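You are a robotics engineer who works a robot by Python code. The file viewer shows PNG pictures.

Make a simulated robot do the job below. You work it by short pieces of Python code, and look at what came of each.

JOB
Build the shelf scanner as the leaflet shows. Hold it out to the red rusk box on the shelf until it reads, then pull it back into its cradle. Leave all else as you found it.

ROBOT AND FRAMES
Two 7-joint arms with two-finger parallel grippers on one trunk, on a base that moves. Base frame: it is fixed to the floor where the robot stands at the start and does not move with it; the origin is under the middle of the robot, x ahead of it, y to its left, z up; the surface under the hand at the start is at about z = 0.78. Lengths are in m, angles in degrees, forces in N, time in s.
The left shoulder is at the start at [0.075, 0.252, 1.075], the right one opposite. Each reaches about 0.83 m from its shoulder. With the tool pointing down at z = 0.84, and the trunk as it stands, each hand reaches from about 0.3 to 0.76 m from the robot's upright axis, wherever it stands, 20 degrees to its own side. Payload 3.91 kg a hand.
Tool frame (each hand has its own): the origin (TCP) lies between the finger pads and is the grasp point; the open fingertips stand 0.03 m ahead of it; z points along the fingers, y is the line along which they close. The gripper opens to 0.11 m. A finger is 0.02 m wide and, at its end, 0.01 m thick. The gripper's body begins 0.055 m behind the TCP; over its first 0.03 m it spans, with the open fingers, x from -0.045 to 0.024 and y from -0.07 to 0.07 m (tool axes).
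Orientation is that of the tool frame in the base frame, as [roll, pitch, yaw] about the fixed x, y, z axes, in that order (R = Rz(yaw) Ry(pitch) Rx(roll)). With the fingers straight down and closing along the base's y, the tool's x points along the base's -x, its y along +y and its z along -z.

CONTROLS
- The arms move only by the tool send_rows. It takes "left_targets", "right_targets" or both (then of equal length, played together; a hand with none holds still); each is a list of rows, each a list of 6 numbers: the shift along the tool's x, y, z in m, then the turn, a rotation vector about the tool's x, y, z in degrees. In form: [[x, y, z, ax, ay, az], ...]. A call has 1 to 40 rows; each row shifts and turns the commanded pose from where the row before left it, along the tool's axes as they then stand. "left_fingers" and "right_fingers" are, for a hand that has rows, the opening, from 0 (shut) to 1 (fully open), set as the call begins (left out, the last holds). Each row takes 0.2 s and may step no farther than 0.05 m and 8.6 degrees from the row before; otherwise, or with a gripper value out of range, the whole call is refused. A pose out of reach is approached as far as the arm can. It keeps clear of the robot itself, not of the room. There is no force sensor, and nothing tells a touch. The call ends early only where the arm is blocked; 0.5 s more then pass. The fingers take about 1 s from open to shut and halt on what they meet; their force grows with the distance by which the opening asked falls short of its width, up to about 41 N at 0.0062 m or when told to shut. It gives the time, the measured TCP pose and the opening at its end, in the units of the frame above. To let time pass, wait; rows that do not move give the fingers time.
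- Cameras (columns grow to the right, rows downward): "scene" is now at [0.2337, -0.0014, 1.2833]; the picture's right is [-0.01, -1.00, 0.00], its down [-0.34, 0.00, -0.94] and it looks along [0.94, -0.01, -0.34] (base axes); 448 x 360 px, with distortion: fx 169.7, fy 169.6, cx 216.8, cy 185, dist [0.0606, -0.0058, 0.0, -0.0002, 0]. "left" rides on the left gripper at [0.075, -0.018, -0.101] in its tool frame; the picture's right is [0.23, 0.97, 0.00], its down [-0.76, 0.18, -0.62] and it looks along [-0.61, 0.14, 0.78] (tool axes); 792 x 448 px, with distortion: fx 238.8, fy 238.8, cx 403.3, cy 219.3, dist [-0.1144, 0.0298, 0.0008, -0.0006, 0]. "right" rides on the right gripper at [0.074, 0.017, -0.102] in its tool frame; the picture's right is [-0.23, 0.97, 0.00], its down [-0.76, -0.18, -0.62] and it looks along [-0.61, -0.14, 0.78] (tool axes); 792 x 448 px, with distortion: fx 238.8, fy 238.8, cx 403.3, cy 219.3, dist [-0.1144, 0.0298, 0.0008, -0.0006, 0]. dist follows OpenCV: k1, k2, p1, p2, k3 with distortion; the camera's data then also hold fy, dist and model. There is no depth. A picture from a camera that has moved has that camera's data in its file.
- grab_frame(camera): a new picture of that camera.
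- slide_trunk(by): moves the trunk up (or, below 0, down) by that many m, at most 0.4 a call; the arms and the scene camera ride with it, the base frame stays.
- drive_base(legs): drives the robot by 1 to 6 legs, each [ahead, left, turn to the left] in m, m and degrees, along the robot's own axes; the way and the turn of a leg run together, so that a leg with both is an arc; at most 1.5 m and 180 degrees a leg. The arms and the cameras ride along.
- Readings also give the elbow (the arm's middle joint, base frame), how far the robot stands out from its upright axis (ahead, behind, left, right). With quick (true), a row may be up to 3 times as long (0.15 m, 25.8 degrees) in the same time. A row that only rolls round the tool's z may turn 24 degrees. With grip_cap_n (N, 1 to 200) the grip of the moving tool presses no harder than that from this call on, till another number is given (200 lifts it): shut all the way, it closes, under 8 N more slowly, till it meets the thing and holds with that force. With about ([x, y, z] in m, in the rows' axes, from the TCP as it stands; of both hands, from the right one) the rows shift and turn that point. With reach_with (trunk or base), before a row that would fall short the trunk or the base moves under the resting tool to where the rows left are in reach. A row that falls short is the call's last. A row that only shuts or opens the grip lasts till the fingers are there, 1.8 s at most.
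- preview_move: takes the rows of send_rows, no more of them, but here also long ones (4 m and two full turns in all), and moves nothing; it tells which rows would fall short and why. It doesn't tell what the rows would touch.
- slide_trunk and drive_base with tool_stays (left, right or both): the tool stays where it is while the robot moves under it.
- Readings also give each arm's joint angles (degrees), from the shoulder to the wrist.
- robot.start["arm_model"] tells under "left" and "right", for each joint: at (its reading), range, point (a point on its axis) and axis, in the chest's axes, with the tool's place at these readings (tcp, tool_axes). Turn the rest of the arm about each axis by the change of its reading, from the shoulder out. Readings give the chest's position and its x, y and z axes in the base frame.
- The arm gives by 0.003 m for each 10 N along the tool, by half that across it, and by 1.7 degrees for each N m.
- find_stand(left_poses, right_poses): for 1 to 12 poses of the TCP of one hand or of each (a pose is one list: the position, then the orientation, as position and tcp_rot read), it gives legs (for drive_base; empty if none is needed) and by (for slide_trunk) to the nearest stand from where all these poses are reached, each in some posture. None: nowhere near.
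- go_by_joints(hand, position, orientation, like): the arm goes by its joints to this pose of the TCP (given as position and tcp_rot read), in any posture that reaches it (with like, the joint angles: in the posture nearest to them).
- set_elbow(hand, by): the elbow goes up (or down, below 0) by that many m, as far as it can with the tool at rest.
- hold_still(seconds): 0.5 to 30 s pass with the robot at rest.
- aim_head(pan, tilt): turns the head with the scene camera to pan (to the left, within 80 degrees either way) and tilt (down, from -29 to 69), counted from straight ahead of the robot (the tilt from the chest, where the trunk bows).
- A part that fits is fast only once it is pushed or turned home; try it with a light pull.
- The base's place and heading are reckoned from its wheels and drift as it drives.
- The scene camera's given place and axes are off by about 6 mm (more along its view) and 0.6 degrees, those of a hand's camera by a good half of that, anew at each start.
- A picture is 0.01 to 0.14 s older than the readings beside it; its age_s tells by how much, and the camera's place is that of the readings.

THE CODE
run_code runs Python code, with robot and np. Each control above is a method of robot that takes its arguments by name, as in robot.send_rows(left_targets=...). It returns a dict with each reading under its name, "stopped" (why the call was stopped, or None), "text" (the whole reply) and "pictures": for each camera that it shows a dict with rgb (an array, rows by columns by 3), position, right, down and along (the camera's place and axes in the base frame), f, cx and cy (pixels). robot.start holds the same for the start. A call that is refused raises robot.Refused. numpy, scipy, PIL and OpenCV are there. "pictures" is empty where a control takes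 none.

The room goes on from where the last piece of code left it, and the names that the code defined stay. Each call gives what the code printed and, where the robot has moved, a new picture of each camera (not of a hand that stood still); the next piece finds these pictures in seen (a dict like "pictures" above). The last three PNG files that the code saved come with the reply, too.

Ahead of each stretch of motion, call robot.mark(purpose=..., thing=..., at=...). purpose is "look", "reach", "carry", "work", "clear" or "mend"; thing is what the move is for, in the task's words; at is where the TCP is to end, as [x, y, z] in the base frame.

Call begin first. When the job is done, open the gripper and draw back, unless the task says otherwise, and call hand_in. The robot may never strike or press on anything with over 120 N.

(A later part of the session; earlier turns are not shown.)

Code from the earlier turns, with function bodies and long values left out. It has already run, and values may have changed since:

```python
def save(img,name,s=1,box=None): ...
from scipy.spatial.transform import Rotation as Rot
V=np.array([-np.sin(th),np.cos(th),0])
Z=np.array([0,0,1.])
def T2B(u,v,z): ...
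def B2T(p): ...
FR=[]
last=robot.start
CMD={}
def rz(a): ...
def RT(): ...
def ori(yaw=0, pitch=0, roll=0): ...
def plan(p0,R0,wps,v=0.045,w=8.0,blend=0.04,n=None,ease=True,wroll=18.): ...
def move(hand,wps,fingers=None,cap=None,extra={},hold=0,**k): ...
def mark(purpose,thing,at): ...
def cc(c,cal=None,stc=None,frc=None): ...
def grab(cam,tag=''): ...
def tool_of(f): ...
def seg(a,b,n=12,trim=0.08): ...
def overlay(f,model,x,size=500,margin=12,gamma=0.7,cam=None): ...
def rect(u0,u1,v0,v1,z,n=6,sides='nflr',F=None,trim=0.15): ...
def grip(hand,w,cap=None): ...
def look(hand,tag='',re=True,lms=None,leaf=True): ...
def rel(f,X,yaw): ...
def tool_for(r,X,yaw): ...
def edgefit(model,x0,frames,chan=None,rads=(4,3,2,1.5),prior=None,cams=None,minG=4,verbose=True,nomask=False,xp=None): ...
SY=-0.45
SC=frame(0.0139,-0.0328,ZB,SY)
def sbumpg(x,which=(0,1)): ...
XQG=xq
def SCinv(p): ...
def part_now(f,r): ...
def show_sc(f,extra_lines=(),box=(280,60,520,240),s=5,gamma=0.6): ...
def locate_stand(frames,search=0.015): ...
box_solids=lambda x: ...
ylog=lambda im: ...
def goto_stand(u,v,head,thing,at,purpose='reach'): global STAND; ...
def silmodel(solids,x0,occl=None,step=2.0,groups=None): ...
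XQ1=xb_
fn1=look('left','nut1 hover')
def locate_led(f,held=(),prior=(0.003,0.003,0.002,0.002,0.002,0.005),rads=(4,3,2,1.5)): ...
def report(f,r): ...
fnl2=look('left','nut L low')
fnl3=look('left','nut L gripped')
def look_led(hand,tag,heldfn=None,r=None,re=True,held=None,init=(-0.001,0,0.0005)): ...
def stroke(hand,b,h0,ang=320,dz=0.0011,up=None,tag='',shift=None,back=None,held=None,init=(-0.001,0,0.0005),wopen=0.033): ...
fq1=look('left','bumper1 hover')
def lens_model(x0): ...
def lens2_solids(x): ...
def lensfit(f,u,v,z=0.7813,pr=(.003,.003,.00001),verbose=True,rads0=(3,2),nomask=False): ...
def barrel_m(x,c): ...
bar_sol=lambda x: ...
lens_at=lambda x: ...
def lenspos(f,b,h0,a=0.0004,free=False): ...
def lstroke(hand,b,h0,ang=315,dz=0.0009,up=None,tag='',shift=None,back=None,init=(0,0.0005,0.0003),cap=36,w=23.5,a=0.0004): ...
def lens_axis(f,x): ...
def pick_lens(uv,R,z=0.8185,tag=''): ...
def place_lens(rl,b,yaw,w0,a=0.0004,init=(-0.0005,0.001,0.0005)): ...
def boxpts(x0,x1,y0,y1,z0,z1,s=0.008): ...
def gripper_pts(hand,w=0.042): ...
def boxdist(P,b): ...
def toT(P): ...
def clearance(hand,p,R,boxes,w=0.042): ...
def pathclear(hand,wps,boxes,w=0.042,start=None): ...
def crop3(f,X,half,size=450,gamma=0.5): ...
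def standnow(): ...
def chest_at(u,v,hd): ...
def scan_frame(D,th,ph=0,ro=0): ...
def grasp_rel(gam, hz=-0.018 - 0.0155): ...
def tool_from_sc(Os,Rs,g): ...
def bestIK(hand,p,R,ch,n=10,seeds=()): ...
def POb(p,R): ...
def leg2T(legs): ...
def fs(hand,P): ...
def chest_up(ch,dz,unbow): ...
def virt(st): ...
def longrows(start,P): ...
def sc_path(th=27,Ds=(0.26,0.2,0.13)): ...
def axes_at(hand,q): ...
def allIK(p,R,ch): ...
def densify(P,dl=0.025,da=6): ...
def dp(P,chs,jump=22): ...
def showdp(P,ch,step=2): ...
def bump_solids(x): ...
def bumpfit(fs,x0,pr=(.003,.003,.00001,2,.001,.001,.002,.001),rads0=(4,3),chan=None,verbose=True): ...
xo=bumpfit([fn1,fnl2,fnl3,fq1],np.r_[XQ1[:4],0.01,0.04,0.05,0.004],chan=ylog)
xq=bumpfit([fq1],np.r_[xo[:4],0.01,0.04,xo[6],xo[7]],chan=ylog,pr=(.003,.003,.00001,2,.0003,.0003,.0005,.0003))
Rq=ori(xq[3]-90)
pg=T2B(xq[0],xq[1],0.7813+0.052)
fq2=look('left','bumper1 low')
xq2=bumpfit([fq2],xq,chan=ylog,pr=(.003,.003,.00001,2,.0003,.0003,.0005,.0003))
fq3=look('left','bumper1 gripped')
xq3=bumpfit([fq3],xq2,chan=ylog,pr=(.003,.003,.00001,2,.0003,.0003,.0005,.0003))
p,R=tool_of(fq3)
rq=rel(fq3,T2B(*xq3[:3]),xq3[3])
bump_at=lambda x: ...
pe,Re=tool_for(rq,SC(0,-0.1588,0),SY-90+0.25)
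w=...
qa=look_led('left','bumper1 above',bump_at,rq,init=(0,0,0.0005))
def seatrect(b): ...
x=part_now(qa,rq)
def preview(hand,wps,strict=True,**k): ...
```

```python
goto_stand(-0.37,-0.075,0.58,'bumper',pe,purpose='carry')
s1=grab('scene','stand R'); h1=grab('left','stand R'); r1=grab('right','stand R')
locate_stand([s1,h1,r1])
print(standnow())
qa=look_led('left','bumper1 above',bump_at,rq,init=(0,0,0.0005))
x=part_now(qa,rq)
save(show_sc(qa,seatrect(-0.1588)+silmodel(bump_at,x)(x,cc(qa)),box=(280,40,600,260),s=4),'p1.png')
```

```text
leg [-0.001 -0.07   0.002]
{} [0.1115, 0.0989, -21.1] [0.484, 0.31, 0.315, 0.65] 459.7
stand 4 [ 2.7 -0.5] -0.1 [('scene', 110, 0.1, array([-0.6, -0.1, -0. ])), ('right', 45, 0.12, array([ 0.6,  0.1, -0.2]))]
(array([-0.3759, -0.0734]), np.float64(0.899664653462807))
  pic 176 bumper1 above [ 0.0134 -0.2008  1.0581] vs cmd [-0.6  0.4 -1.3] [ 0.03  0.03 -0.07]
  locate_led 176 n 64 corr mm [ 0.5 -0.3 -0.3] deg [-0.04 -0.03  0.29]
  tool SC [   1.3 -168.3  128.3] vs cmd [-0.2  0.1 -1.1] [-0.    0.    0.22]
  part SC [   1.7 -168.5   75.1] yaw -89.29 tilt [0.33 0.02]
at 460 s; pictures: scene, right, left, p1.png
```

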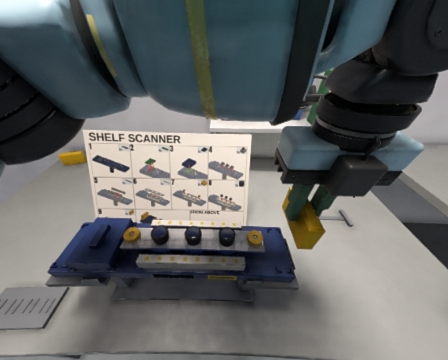

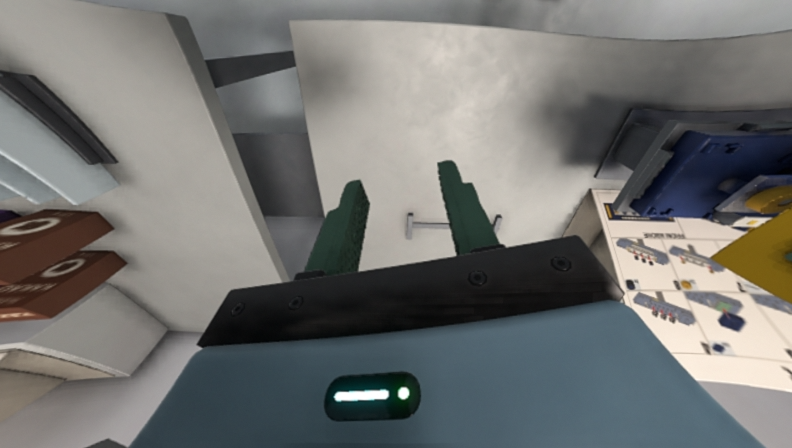

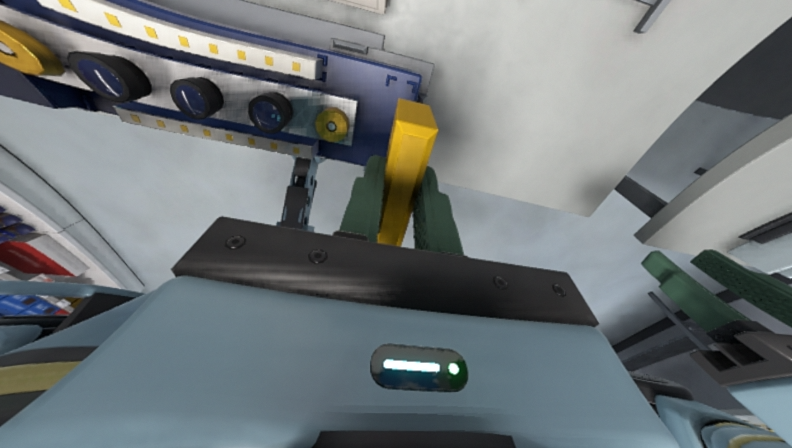

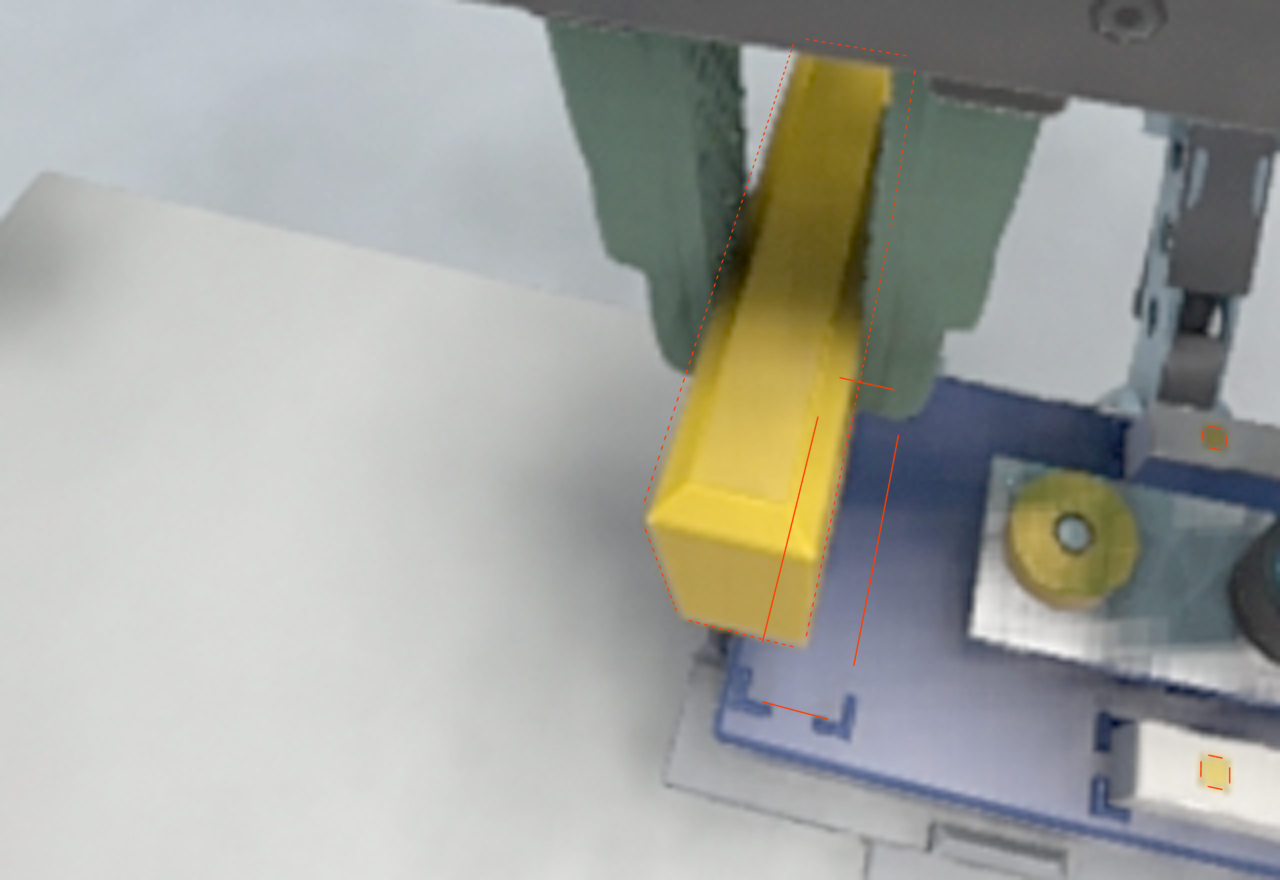

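```python
pe,Re=tool_for(rq,SC(0,-0.1588,0),SY-90)
w=[(pe+Z*0.04,Re,0.015),(pe+Z*0.008,Re)]
preview('left',w+[(pe-Z*0.008,Re)])
move('left',w,v=0.02)
qb=look_led('left','bumper1 low',bump_at,rq,init=(0,0,0.0003))
x=part_now(qb,rq)
def guide_lines(f,held): 
    So=sbumpg(XQG); return silmodel(lambda x:So,None,occl=list(held))(None,cc(f))
save(show_sc(qb,guide_lines(qb,bump_at(x))+silmodel(bump_at,x)(x,cc(qb))+seatrect(-0.1588),box=(340,50,500,190),s=8),'p1.png')
```

```text
2 rows: every row is in reach
left T [ 0.0142 -0.1911  0.9893] err mm [ 1.6  0.3 -1.9] deg [-0.07  0.07 -0.01] grip 0.0189 q [139.0, -7.0, -88.1, 88.5, 107.6, -90.5, -85.3] elbow [0.01 0.11 1.17] t 461.1
  pic 177 bumper1 low [ 0.0128 -0.1917  0.9894] vs cmd [ 0.2 -0.3 -1.9] [ 0.03  0.12 -0.06]
  locate_led 177 n 64 corr mm [ 0.2 -0.2  1. ] deg [ 0.02 -0.05  0.28]
  tool SC [   0.3 -159.2   60.6] vs cmd [ 0.4 -0.6 -0.6] [0.05 0.08 0.21]
  part SC [   0.3 -159.3    7.4] yaw -89.79 tilt [-0.08  0.05]
at 461 s; pictures: scene, left, p1.png
```

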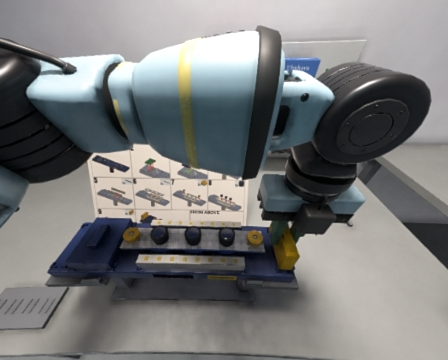

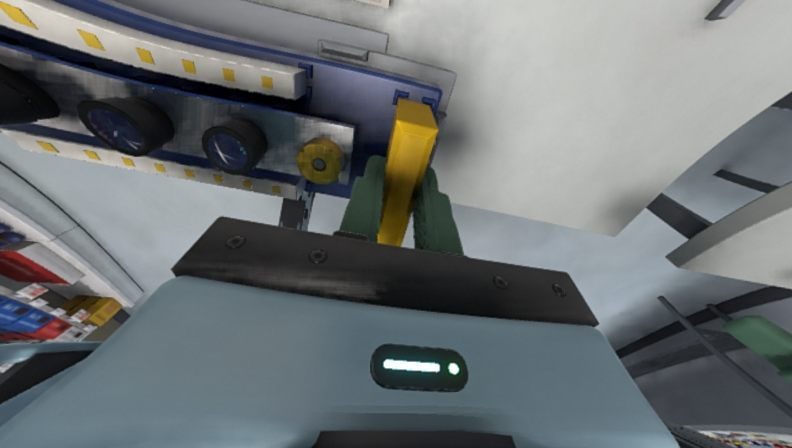

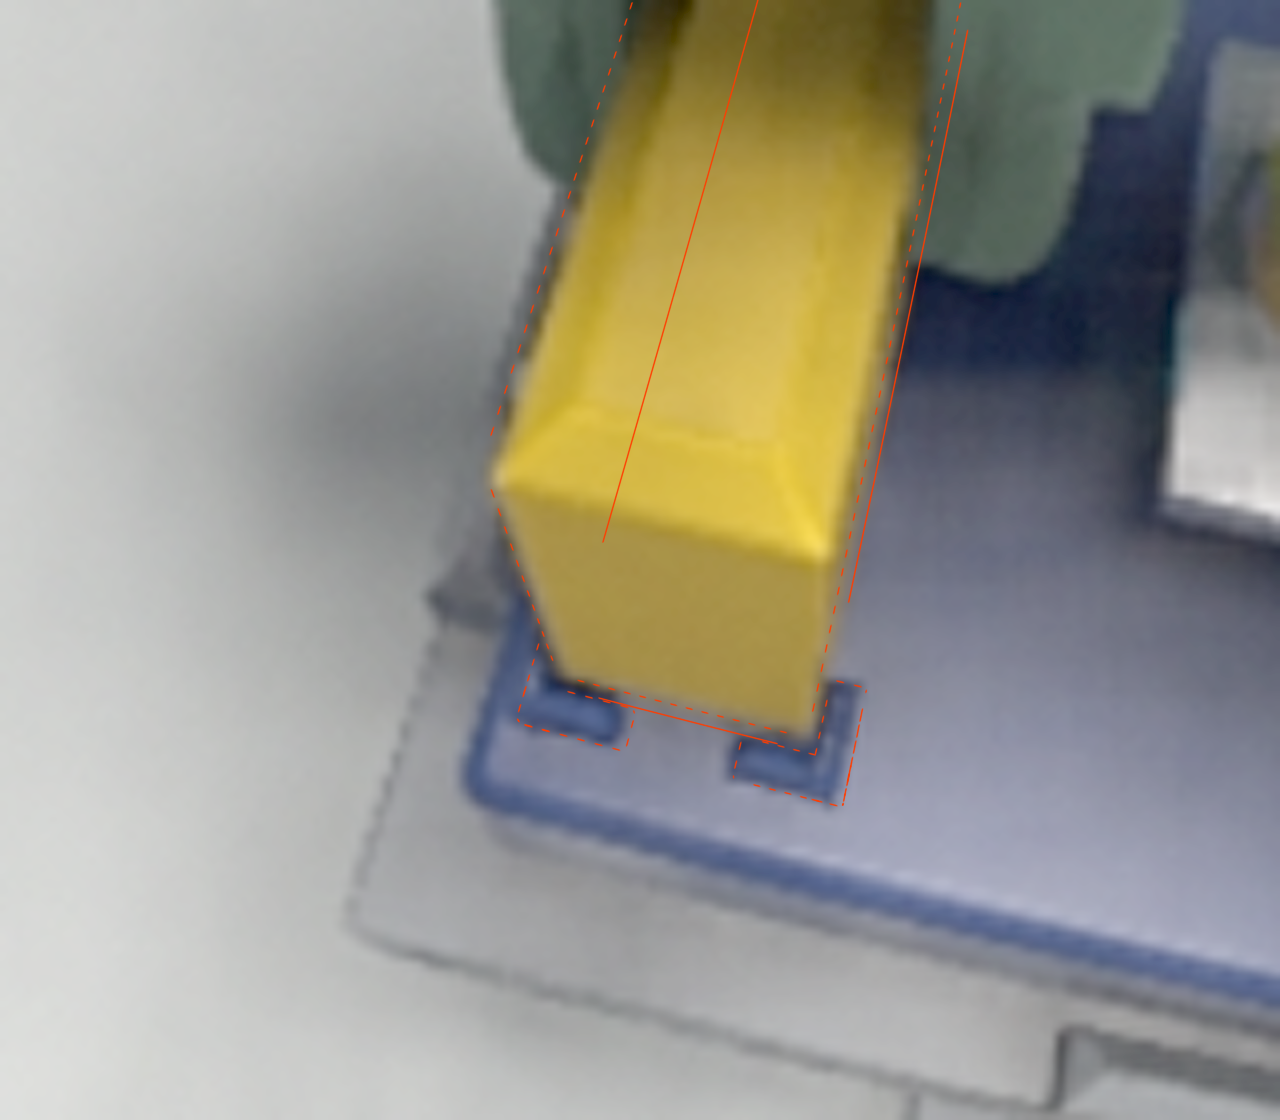

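```python
mark('work','push bumper home',pe)
move('left',[(pe+Z*0.006,Re,0.001),(pe-Z*0.002,Re)],v=0.004,hold=1)
qc=look_led('left','bumper1 down',bump_at,rq,re=False,init=(0,0,0.0005))
x=part_now(qc,rq)
save(show_sc(qc,guide_lines(qc,bump_at(x))+silmodel(bump_at,x)(x,cc(qc)),box=(340,50,500,190),s=8),'p1.png')
```

```text
left T [ 0.0125 -0.1932  0.9845] err mm [-0.1 -1.8  3.3] deg [-0.17 -0.13 -0.61] grip 0.0189 q [138.3, -6.9, -88.4, 89.0, 106.8, -90.0, -85.6] elbow [0.01 0.11 1.17] t 462.2
  pic 178 bumper1 down [ 0.0123 -0.1925  0.9842] vs cmd [-0.3 -1.1  2.9] [-0.1   0.01 -0.7 ]
  locate_led 178 n 64 corr mm [ 0.5  0.5 -0. ] deg [-0.   -0.03  0.41]
  tool SC [   0.2 -159.3   54.7] vs cmd [ 0.3 -0.7  3.4] [-0.1  -0.03 -0.29]
  part SC [   0.3 -159.5    1.4] yaw -90.29 tilt [ 0.03 -0.1 ]
at 462 s; pictures: scene, left, p1.png
```

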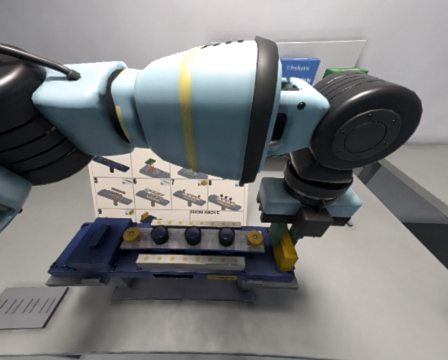

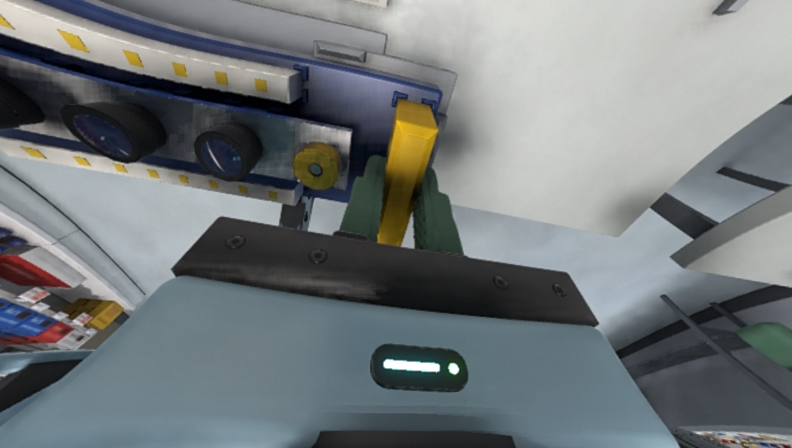

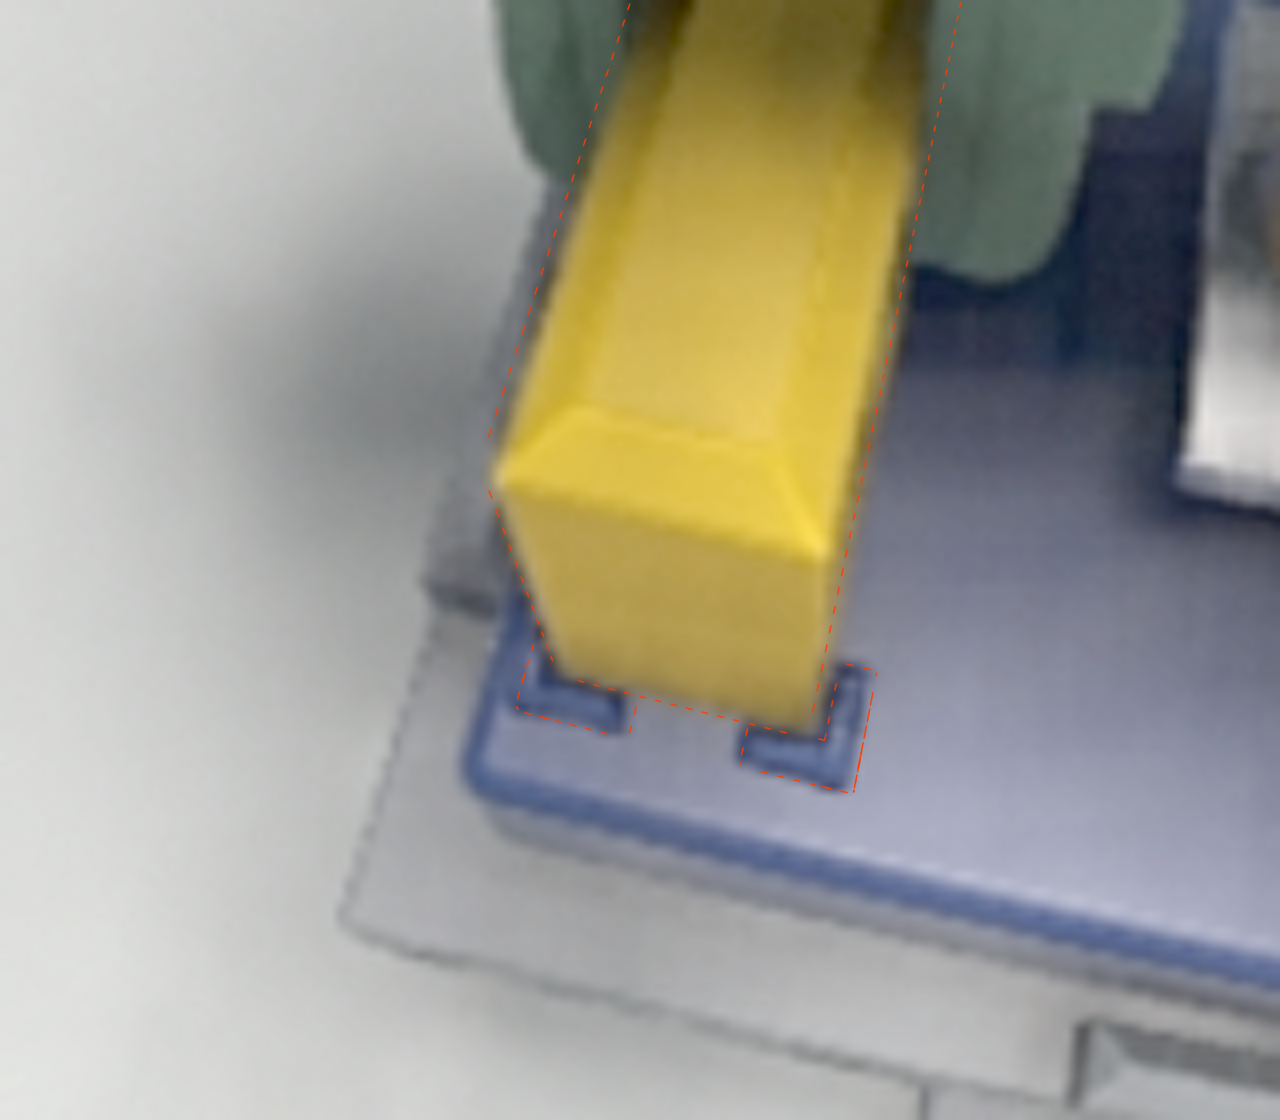

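```python
def bump_on_sc(f,r,init=None):
    xn=part_now(f,r); x0=np.r_[xn,xq3[4:]]
    x=bumpfit([f],x0,chan=ylog,pr=(.0005,.001,.003,.5,.0001,.0001,.0001,.0001),rads0=(3,2),verbose=False)
    print('  bumper seen SC',np.round(SCinv(T2B(*x[:3]))*1e3,1),'minus held',np.round((x[:3]-xn[:3])*1e3,1)); return x
move('left',[(CMD['left'][0]-Z*0.005,None)],v=0.004,hold=2)
qd=look_led('left','bumper1 pushed',bump_at,rq,re=False,init=(0,0,0.0005)); bump_on_sc(qd,rq)
d=(tool_of(qd)[0]-CMD['left'][0])[2]; print('deflection',d)
mark('clear','light pull and let go of bumper',CMD['left'][0]+Z*(d+0.004))
wd=last['left_grip_width']
move('left',[(CMD['left'][0]+Z*(d-0.001),None)],v=0.008)
move('left',[(CMD['left'][0],None)],fingers=(wd-0.002)/0.11,cap=1.0,hold=1)
move('left',[(CMD['left'][0]+Z*0.005,None)],v=0.003)
qe=look('left','bumper1 pulled',re=False)
locate_led(qe,bump_at(part_now(qe,rq)),prior=(0.003,0.003,0.004,0.01,0.002,0.005)); report(qe,rq); bump_on_sc(qe,rq)
save(np.hstack([show_sc(f,[],box=(370,70,470,160),s=7) for f in (qd,qe)]),'p1.png')
```

```text
left T [ 0.0125 -0.1931  0.9844] err mm [-0.1 -1.7  8.2] deg [-0.27 -0.13 -0.61] grip 0.0189 q [138.2, -6.9, -88.3, 89.1, 106.6, -90.0, -85.5] elbow [0.01 0.12 1.16] t 463.1
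  pic 179 bumper1 pushed [ 0.0114 -0.1924  0.9838] vs cmd [-1.2 -1.   7.5] [-0.24 -0.05 -0.62]
  locate_led 179 n 64 corr mm [1.4 0.3 0.4] deg [ 0.04 -0.02  0.36]
  tool SC [   0.1 -159.3   54.6] vs cmd [ 0.2 -0.7  8.4] [-0.21 -0.08 -0.27]
  part SC [   0.3 -159.6    1.4] yaw -90.27 tilt [ 0.08 -0.2 ]
  bumper seen SC [   0.8 -159.5    1.9] minus held [0.5 0.2 0.5]
deflection 0.008413346381649922
left T [ 0.0124 -0.1931  0.9844] err mm [-0.2 -1.7  0.8] deg [-0.17 -0.13 -0.61] grip 0.0189 q [138.2, -6.8, -88.1, 89.3, 106.6, -90.1, -85.3] elbow [0.01 0.12 1.16] t 463.6
left T [ 0.0121 -0.193   0.9843] err mm [-0.4 -1.6  0.7] deg [-0.38 -0.23 -0.51] grip 0.0197 q [138.2, -6.7, -88.1, 89.6, 106.3, -89.9, -85.1] elbow [0.01 0.11 1.16] t 464.5
left T [ 0.013  -0.1928  0.9873] err mm [ 0.4 -1.4 -1.3] deg [-0.07 -0.03 -0.71] grip 0.0199 q [138.4, -6.9, -87.7, 88.9, 106.9, -90.7, -85.5] elbow [0.01 0.12 1.17] t 465.5
  pic 180 bumper1 pulled [ 0.0119 -0.1918  0.9876] vs cmd [-0.6 -0.4 -1. ] [-0.01  0.01 -0.69]
  locate_led 180 n 64 corr mm [ 0.8 -0.4  1.3] deg [-0.04 -0.04  0.41]
  tool SC [   0.  -159.4   59. ] vs cmd [ 0.1 -0.8  0.3] [-0.05 -0.03 -0.28]
  part SC [   0.2 -159.6    5.7] yaw -90.28 tilt [ 0.03 -0.05]
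  bumper seen SC [   1.  -159.5    4.6] minus held [ 0.9  0.2 -1.1]
at 466 s; pictures: scene, left, p1.png
```

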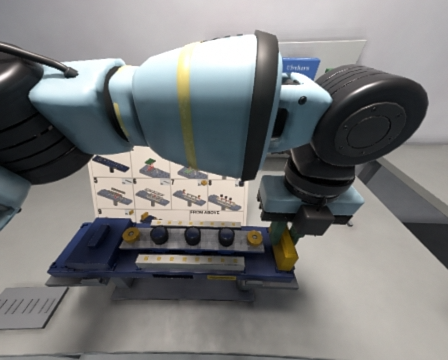

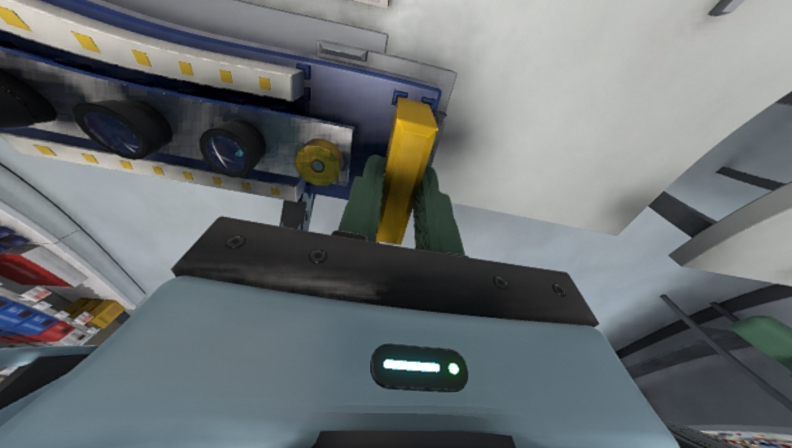

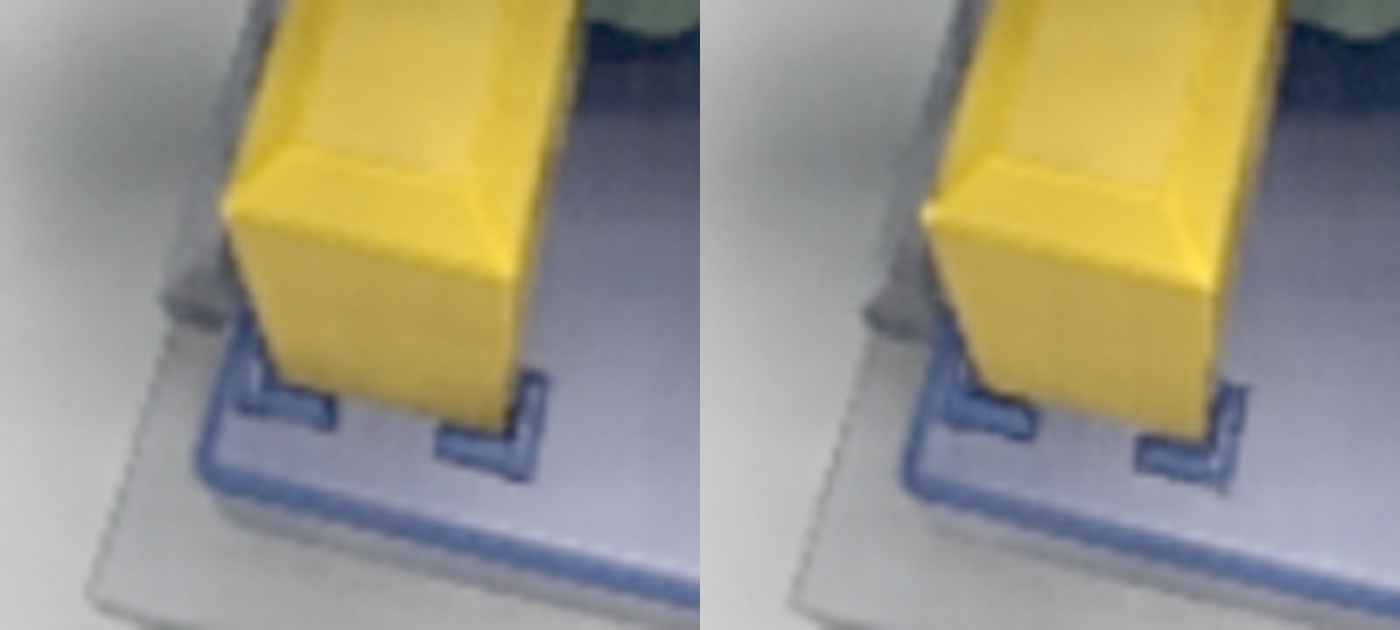

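```python
def bump_lines(x,c):
    # x: a,b,h, rx(about a), ry(about b), rz, in the scanner's frame; long axis along a
    Q=RT()@rz(SY)@Rot.from_rotvec(x[3:6]).as_matrix(); O=SC(*x[:3]); F=lambda a,b,h:O+Q@np.array([a,b,h])
    L,W,H,c_=x[6:10]
    o=[seg(F(L,-W,0.0),F(L,W,0.0),8,0.3),seg(F(L,-W,H-c_),F(L,W,H-c_),8,0.15),seg(F(L-c_,-W+c_,H),F(L-c_,W-c_,H),6,0.15),seg(F(-L+c_,-W+c_,H),F(-L+c_,W-c_,H),6,0.15)]
    for s in(-1,1): o+=[seg(F(L,s*W,0.004),F(L,s*W,H-c_),10,0.1),seg(F(L,s*W,H-c_),F(0.018,s*W,H-c_),8,0.1)]
    return o
sh=None
for f in (qb,qc,qd,qe):
    xn=SCinv(T2B(*part_now(f,rq)[:3])); x0=np.r_[xn,0,0,0,(0.0395,0.0098,0.050,0.004) if sh is None else sh]
    pr=[.001,.001,.003,.003,.02,.005]+([.0005,.0003,.001,.0005] if sh is None else [1e-5]*4)
    if sh is None: pr[:6]=[.0002,.0003,.0002,.001,.001,.002]
    x=edgefit(bump_lines,x0,[f],prior=pr,rads=(3,2,1.5),verbose=False,nomask=True)
    if sh is None: sh=x[6:]
    print(f['tag'],np.round(x[:3]*1e3,1),np.round(np.degrees(x[3:6]),2),np.round(x[6:]*1e3,1),'held',np.round(xn*1e3,1)); f['bx']=x
save(np.hstack([show_sc(f,bump_lines(f['bx'],None),box=(350,80,460,260),s=6) for f in (qd,qe)]),'p1.png')
```

```text
bumper1 low [   0.3 -159.     7.4] [ 0.01 -0.    0.07] [39.8 10.  50.8  4. ] held [   0.3 -159.3    7.4]
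bumper1 down [   0.4 -159.3    1.6] [ 0.05 -0.16  0.08] [39.8 10.  50.8  4. ] held [   0.3 -159.5    1.4]
bumper1 pushed [   0.4 -159.4    1.6] [ 0.01 -0.32  0.02] [39.8 10.  50.8  4. ] held [   0.3 -159.6    1.4]
bumper1 pulled [   0.5 -159.2    6.2] [ 0.04  0.27 -0.15] [39.8 10.  50.8  4. ] held [   0.2 -159.6    5.7]
at 466 s; pictures: p1.png
```

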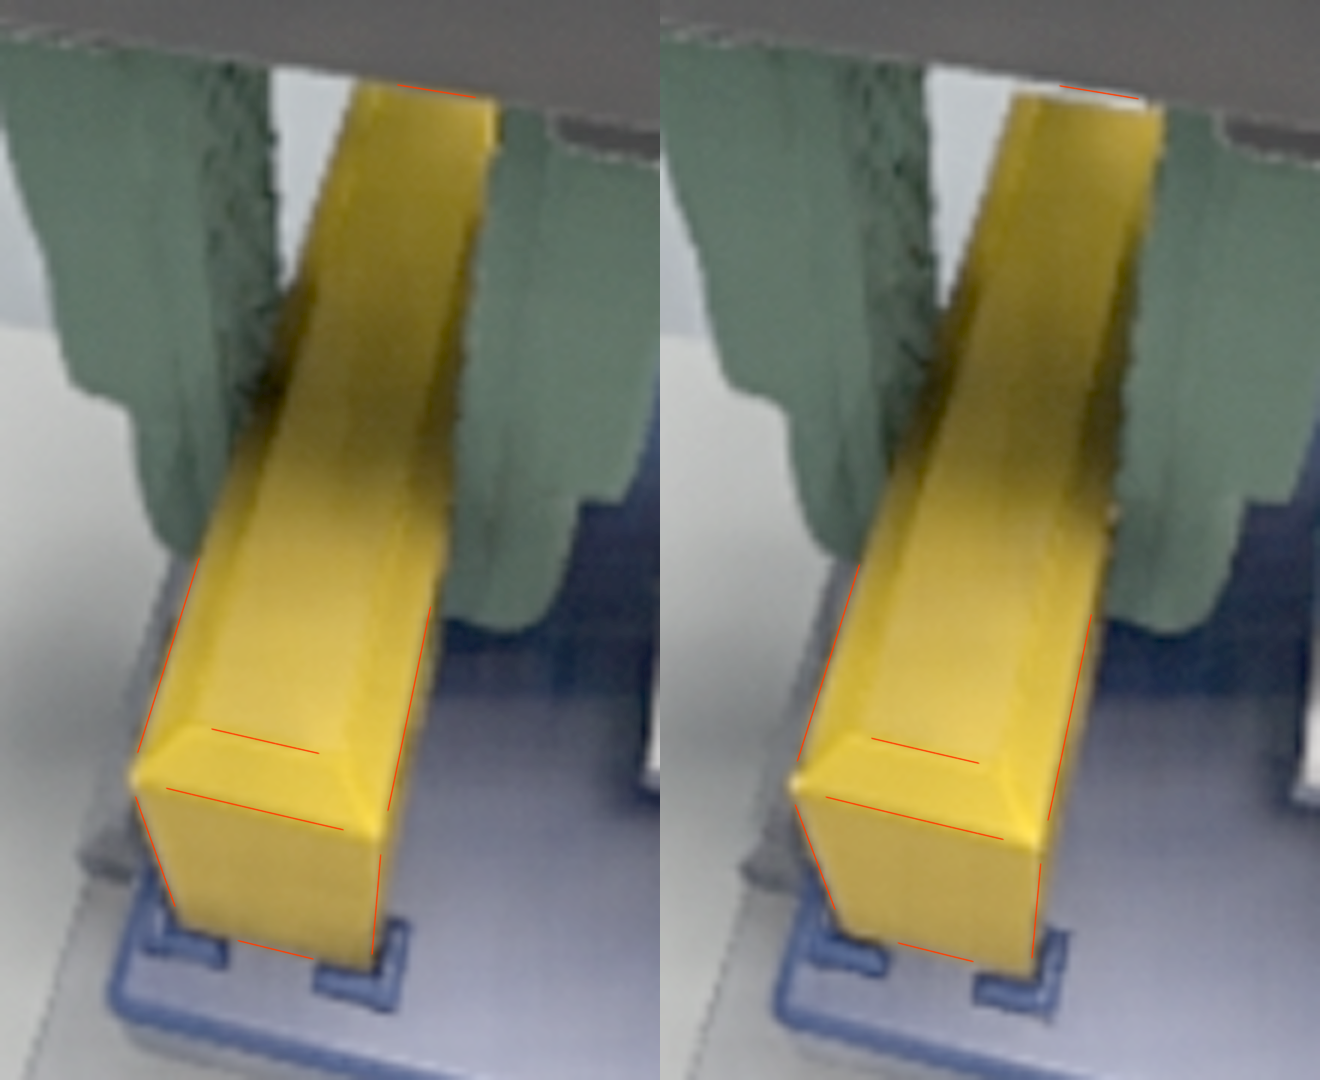

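```python
x0=np.r_[0.0004,-0.1594,0.0025,0,0,0,sh]
x=edgefit(bump_lines,x0,[qe],prior=[.001,.001,.003,.003,.02,.005]+[1e-5]*4,rads=(1.5,1.2),verbose=True,nomask=True)
print(np.round(x[:3]*1e3,1),np.round(np.degrees(x[3:6]),2))
xs_dn=np.r_[FR[179]['bx'][:6],sh]
save(np.hstack([show_sc(qe,bump_lines(y,None)+guide_lines(qe,bump_at(part_now(qe,rq))),box=(350,80,460,260),s=6) for y in (x,xs_dn)]),'p1.png')
print([np.round(B2T(f['tool'][0]),4) for f in (qd,qe)])
save(np.vstack([show_sc(f,[],box=(0,0,400,200),s=3) for f in (qd,qe)]),'p2.png')
```

```text
fit [ 0.0002 -0.1595  0.0041  0.001  -0.0004  0.0003  0.0398  0.01    0.0508  0.004 ] n [62] med px 0.17
[   0.2 -159.5    4.1] [ 0.05 -0.02  0.01]
[array([ 0.0125, -0.1931,  0.9844]), array([ 0.013 , -0.1928,  0.9873])]
at 466 s; pictures: p1.png, p2.png
```

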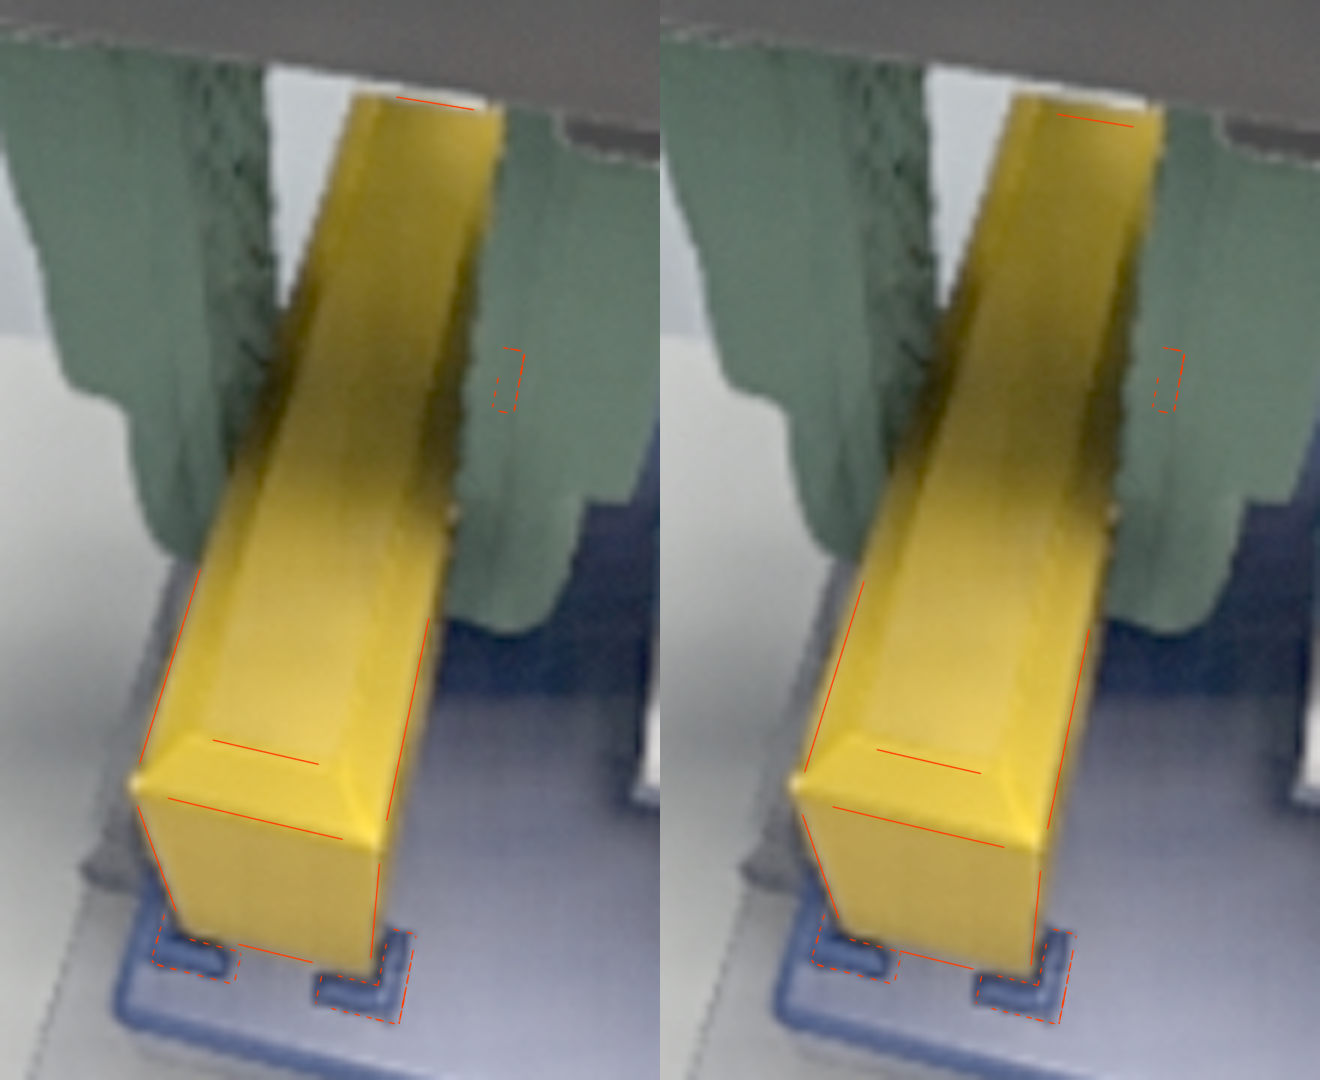

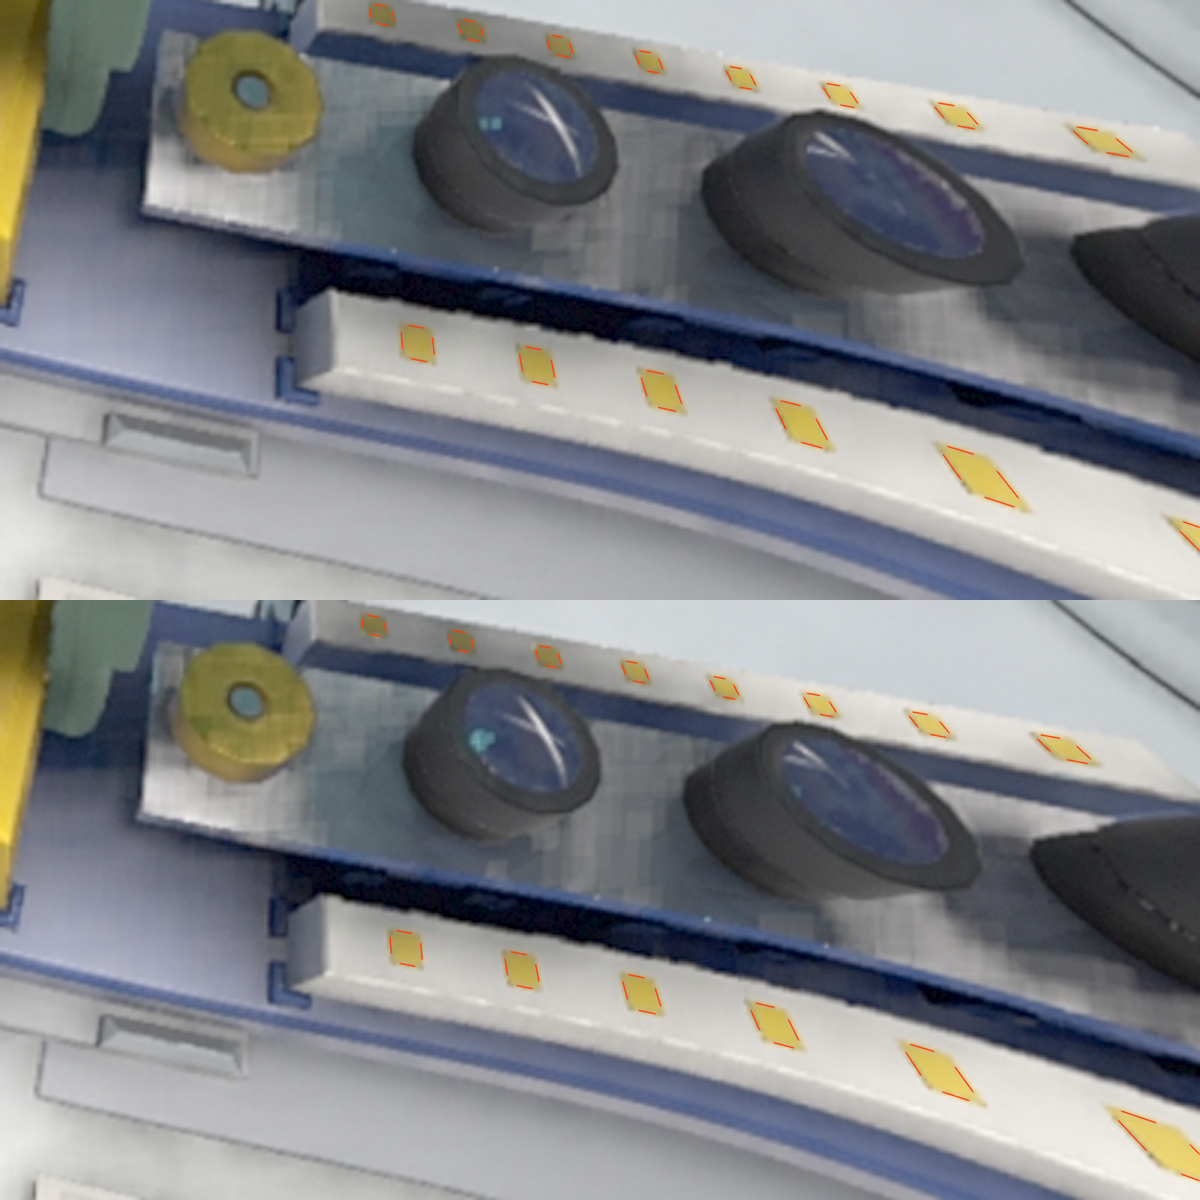

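```python
mark('work','push bumper home',pe)
grip('left',0.0,cap=38)
qf=look_led('left','bumper1 regripped',bump_at,rq,init=(0.0005,0,0.001))
def bump6(f,h0,b=-0.159,a=0.0003,rads=(1.5,1.2)):
    x=edgefit(bump_lines,np.r_[a,b,h0,0,0,0,sh],[f],prior=[.001,.001,.003,.003,.02,.005]+[1e-5]*4,rads=rads,verbose=False,nomask=True)
    print('  BUMPER',np.round(x[:3]*1e3,1),np.round(np.degrees(x[3:6]),2)); return x
x=bump6(qf,0.004,-0.1594)
rq1=rel(qf,SC(*x[:3]),SY-90+np.degrees(x[5]))
pe1,Re1=tool_for(rq1,SC(0.0,-0.1586,0),SY-90)
move('left',[(pe1+Z*0.003,Re1,0.0005),(pe1-Z*0.001,Re1)],v=0.002,hold=1)
qg=look_led('left','bumper1 down again',bump_at,rq1,re=False,init=(0.0005,0,0.0005)); x=bump6(qg,0.0012,SCinv(T2B(*part_now(qg,rq1)[:3]))[1])
save(np.hstack([show_sc(f,[],box=(370,70,470,160),s=7) for f in (qd,qg)]),'p1.png')
```

```text
left T [ 0.0125 -0.1928  0.9871] err mm [-0.1 -1.4 -1.5] deg [-0.07 -0.03 -0.71] grip 0.0188 q [138.4, -6.9, -87.7, 89.0, 106.8, -90.7, -85.4] elbow [0.01 0.12 1.17] t 466.1
  pic 181 bumper1 regripped [ 0.0114 -0.1925  0.9871] vs cmd [-1.2 -1.1 -1.5] [-0.09 -0.   -0.64]
  locate_led 181 n 64 corr mm [0.4 0.3 0.7] deg [ 0.02 -0.05  0.37]
  tool SC [  -0.4 -159.4   58.9] vs cmd [-0.3 -0.7  0.2] [-0.07 -0.05 -0.27]
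  part SC [  -0.3 -159.6    5.6] yaw -90.27 tilt [ 0.05 -0.07]
  BUMPER [  -0.2 -159.4    4. ] [ 0.04 -0.05 -0.03]
left T [ 0.0118 -0.1918  0.9855] err mm [-0.6 -0.4  1.6] deg [-0.1   0.02 -0.47] grip 0.0188 q [139.3, -6.7, -88.7, 89.2, 107.7, -89.5, -85.6] elbow [0.01 0.12 1.17] t 467.2
  pic 182 bumper1 down again [ 0.0113 -0.1912  0.9847] vs cmd [-1.1  0.2  0.8] [-0.02  0.02 -0.37]
  locate_led 182 n 64 corr mm [ 0.4 -0.5  0.9] deg [-0.05 -0.02  0.37]
  tool SC [  -0.5 -158.9   56.1] vs cmd [-0.3 -0.3  2.2] [-0.07 -0.   -0.01]
  part SC [  -0.3 -159.     1.2] yaw -90.01 tilt [ 0.   -0.07]
  BUMPER [  -0.1 -158.9    1.3] [ 0.06 -0.21  0.07]
at 467 s; pictures: scene, p1.png
```

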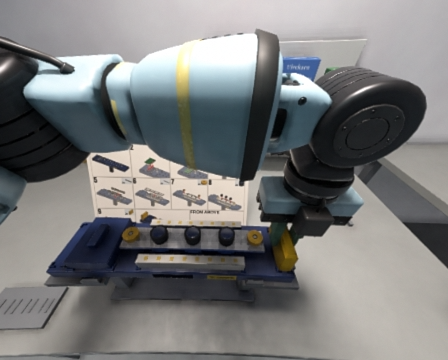

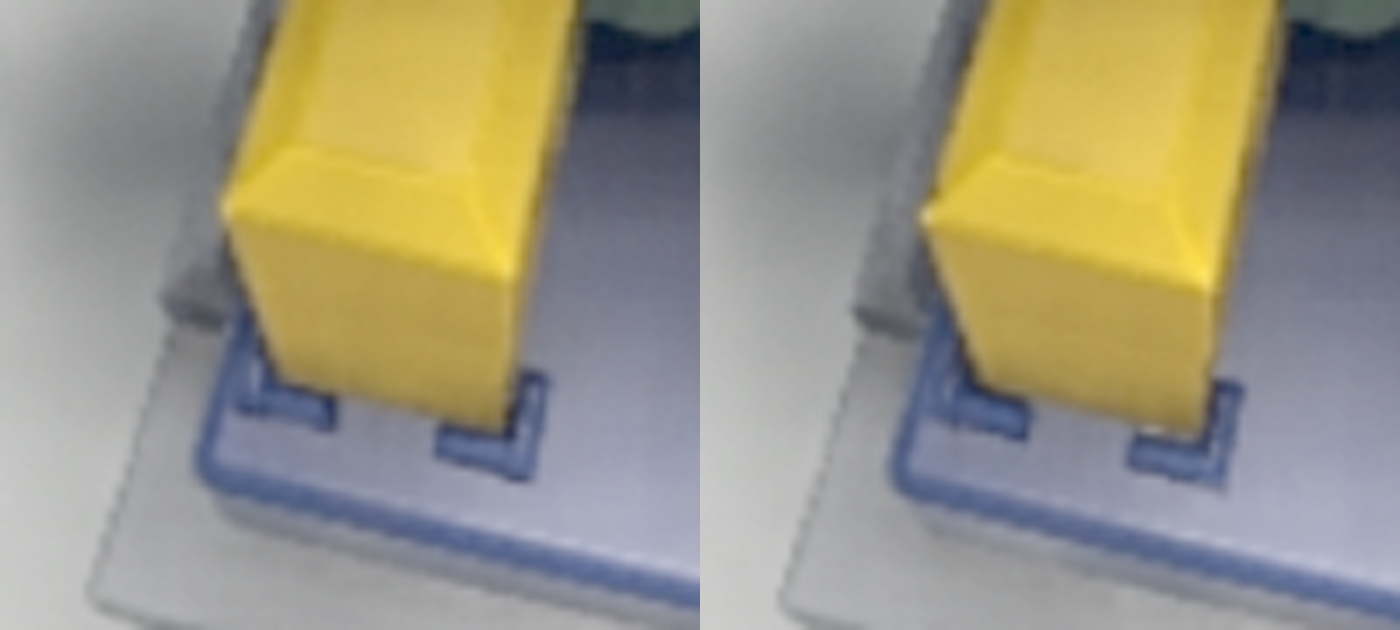

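```python
move('left',[(CMD['left'][0]-Z*0.009,None)],v=0.004,hold=3)
qh=look_led('left','bumper1 pushed 2',bump_at,rq1,re=False,init=(0.0005,0,0.0005)); x=bump6(qh,0.001)
d=(tool_of(qh)[0]-CMD['left'][0])[2]; print('deflection',d)
def lightpull(hand,d,thing,up=0.005):
    mark('clear','light pull and let go of '+thing,CMD[hand][0]+Z*(d+up))
    wd=last[hand+'_grip_width']
    move(hand,[(CMD[hand][0]+Z*(d-0.001),None)],v=0.008)
    move(hand,[(CMD[hand][0],None)],fingers=(wd-0.002)/0.11,cap=1.0,hold=1)
    move(hand,[(CMD[hand][0]+Z*up,None)],v=0.003)
lightpull('left',d,'bumper')
qi=look('left','bumper1 pulled 2',re=False)
locate_led(qi,bump_at(part_now(qi,rq1)),prior=(0.003,0.003,0.004,0.01,0.002,0.005)); report(qi,rq1)
xa=bump6(qi,0.0012); xb=bump6(qi,0.004)
save(np.hstack([show_sc(qh,bump_lines(x,None),box=(350,80,460,260),s=4),show_sc(qi,bump_lines(xa,None),box=(350,80,460,260),s=4),show_sc(qi,bump_lines(xb,None),box=(350,80,460,260),s=4)]),'p1.png')
```

```text
left T [ 0.0119 -0.1914  0.9853] err mm [-0.6 -0.1 10.4] deg [-0.4   0.02 -0.37] grip 0.0188 q [139.0, -6.5, -88.5, 89.4, 107.4, -89.4, -85.6] elbow [0.01 0.12 1.17] t 468.7
  pic 183 bumper1 pushed 2 [ 0.011  -0.191   0.9848] vs cmd [-1.5  0.3  9.9] [-0.41  0.05 -0.39]
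  locate_led 183 n 64 corr mm [ 0.7 -0.3  0.6] deg [ 0.01 -0.05  0.4 ]
  tool SC [  -0.5 -158.5   55.9] vs cmd [-0.3  0.  11. ] [-0.4   0.    0.01]
  part SC [  -0.3 -159.     1. ] yaw -89.99 tilt [ 0.  -0.4]
  BUMPER [  -0.1 -158.7    1.1] [-0.11 -0.31 -0.06]
deflection 0.01099603350313283
left T [ 0.0123 -0.1918  0.9856] err mm [-0.2 -0.5  0.7] deg [-0.11 -0.08 -0.37] grip 0.0188 q [139.1, -6.8, -88.4, 89.1, 107.5, -89.9, -85.6] elbow [0.01 0.12 1.17] t 469.4
left T [ 0.0129 -0.191   0.9848] err mm [ 0.5  0.3 -0.1] deg [-0.11 -0.08 -0.37] grip 0.0196 q [139.0, -6.7, -88.4, 89.2, 107.4, -89.9, -85.5] elbow [0.01 0.12 1.17] t 470.3
left T [ 0.013  -0.1909  0.9878] err mm [ 0.5  0.5 -2.1] deg [-0.11 -0.08 -0.37] grip 0.0196 q [139.2, -6.7, -88.1, 89.0, 107.5, -90.2, -85.6] elbow [0.01 0.11 1.17] t 471.1
  pic 184 bumper1 pulled 2 [ 0.0119 -0.1905  0.987 ] vs cmd [-0.6  0.8 -2.9] [-0.04 -0.04 -0.36]
  locate_led 184 n 64 corr mm [ 0.8 -1.2  2. ] deg [-0.08  0.    0.37]
  tool SC [   0.1 -158.9   59. ] vs cmd [ 0.3 -0.4 -0.9] [-0.12 -0.04  0.01]
  part SC [   0.3 -159.1    4.1] yaw -89.99 tilt [ 0.04 -0.12]
  BUMPER [   0.1 -159.1    4.1] [0.09 0.72 0.19]
  BUMPER [   0.2 -159.1    4.1] [ 0.03 -0.14  0.1 ]
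at 471 s; pictures: scene, p1.png
```

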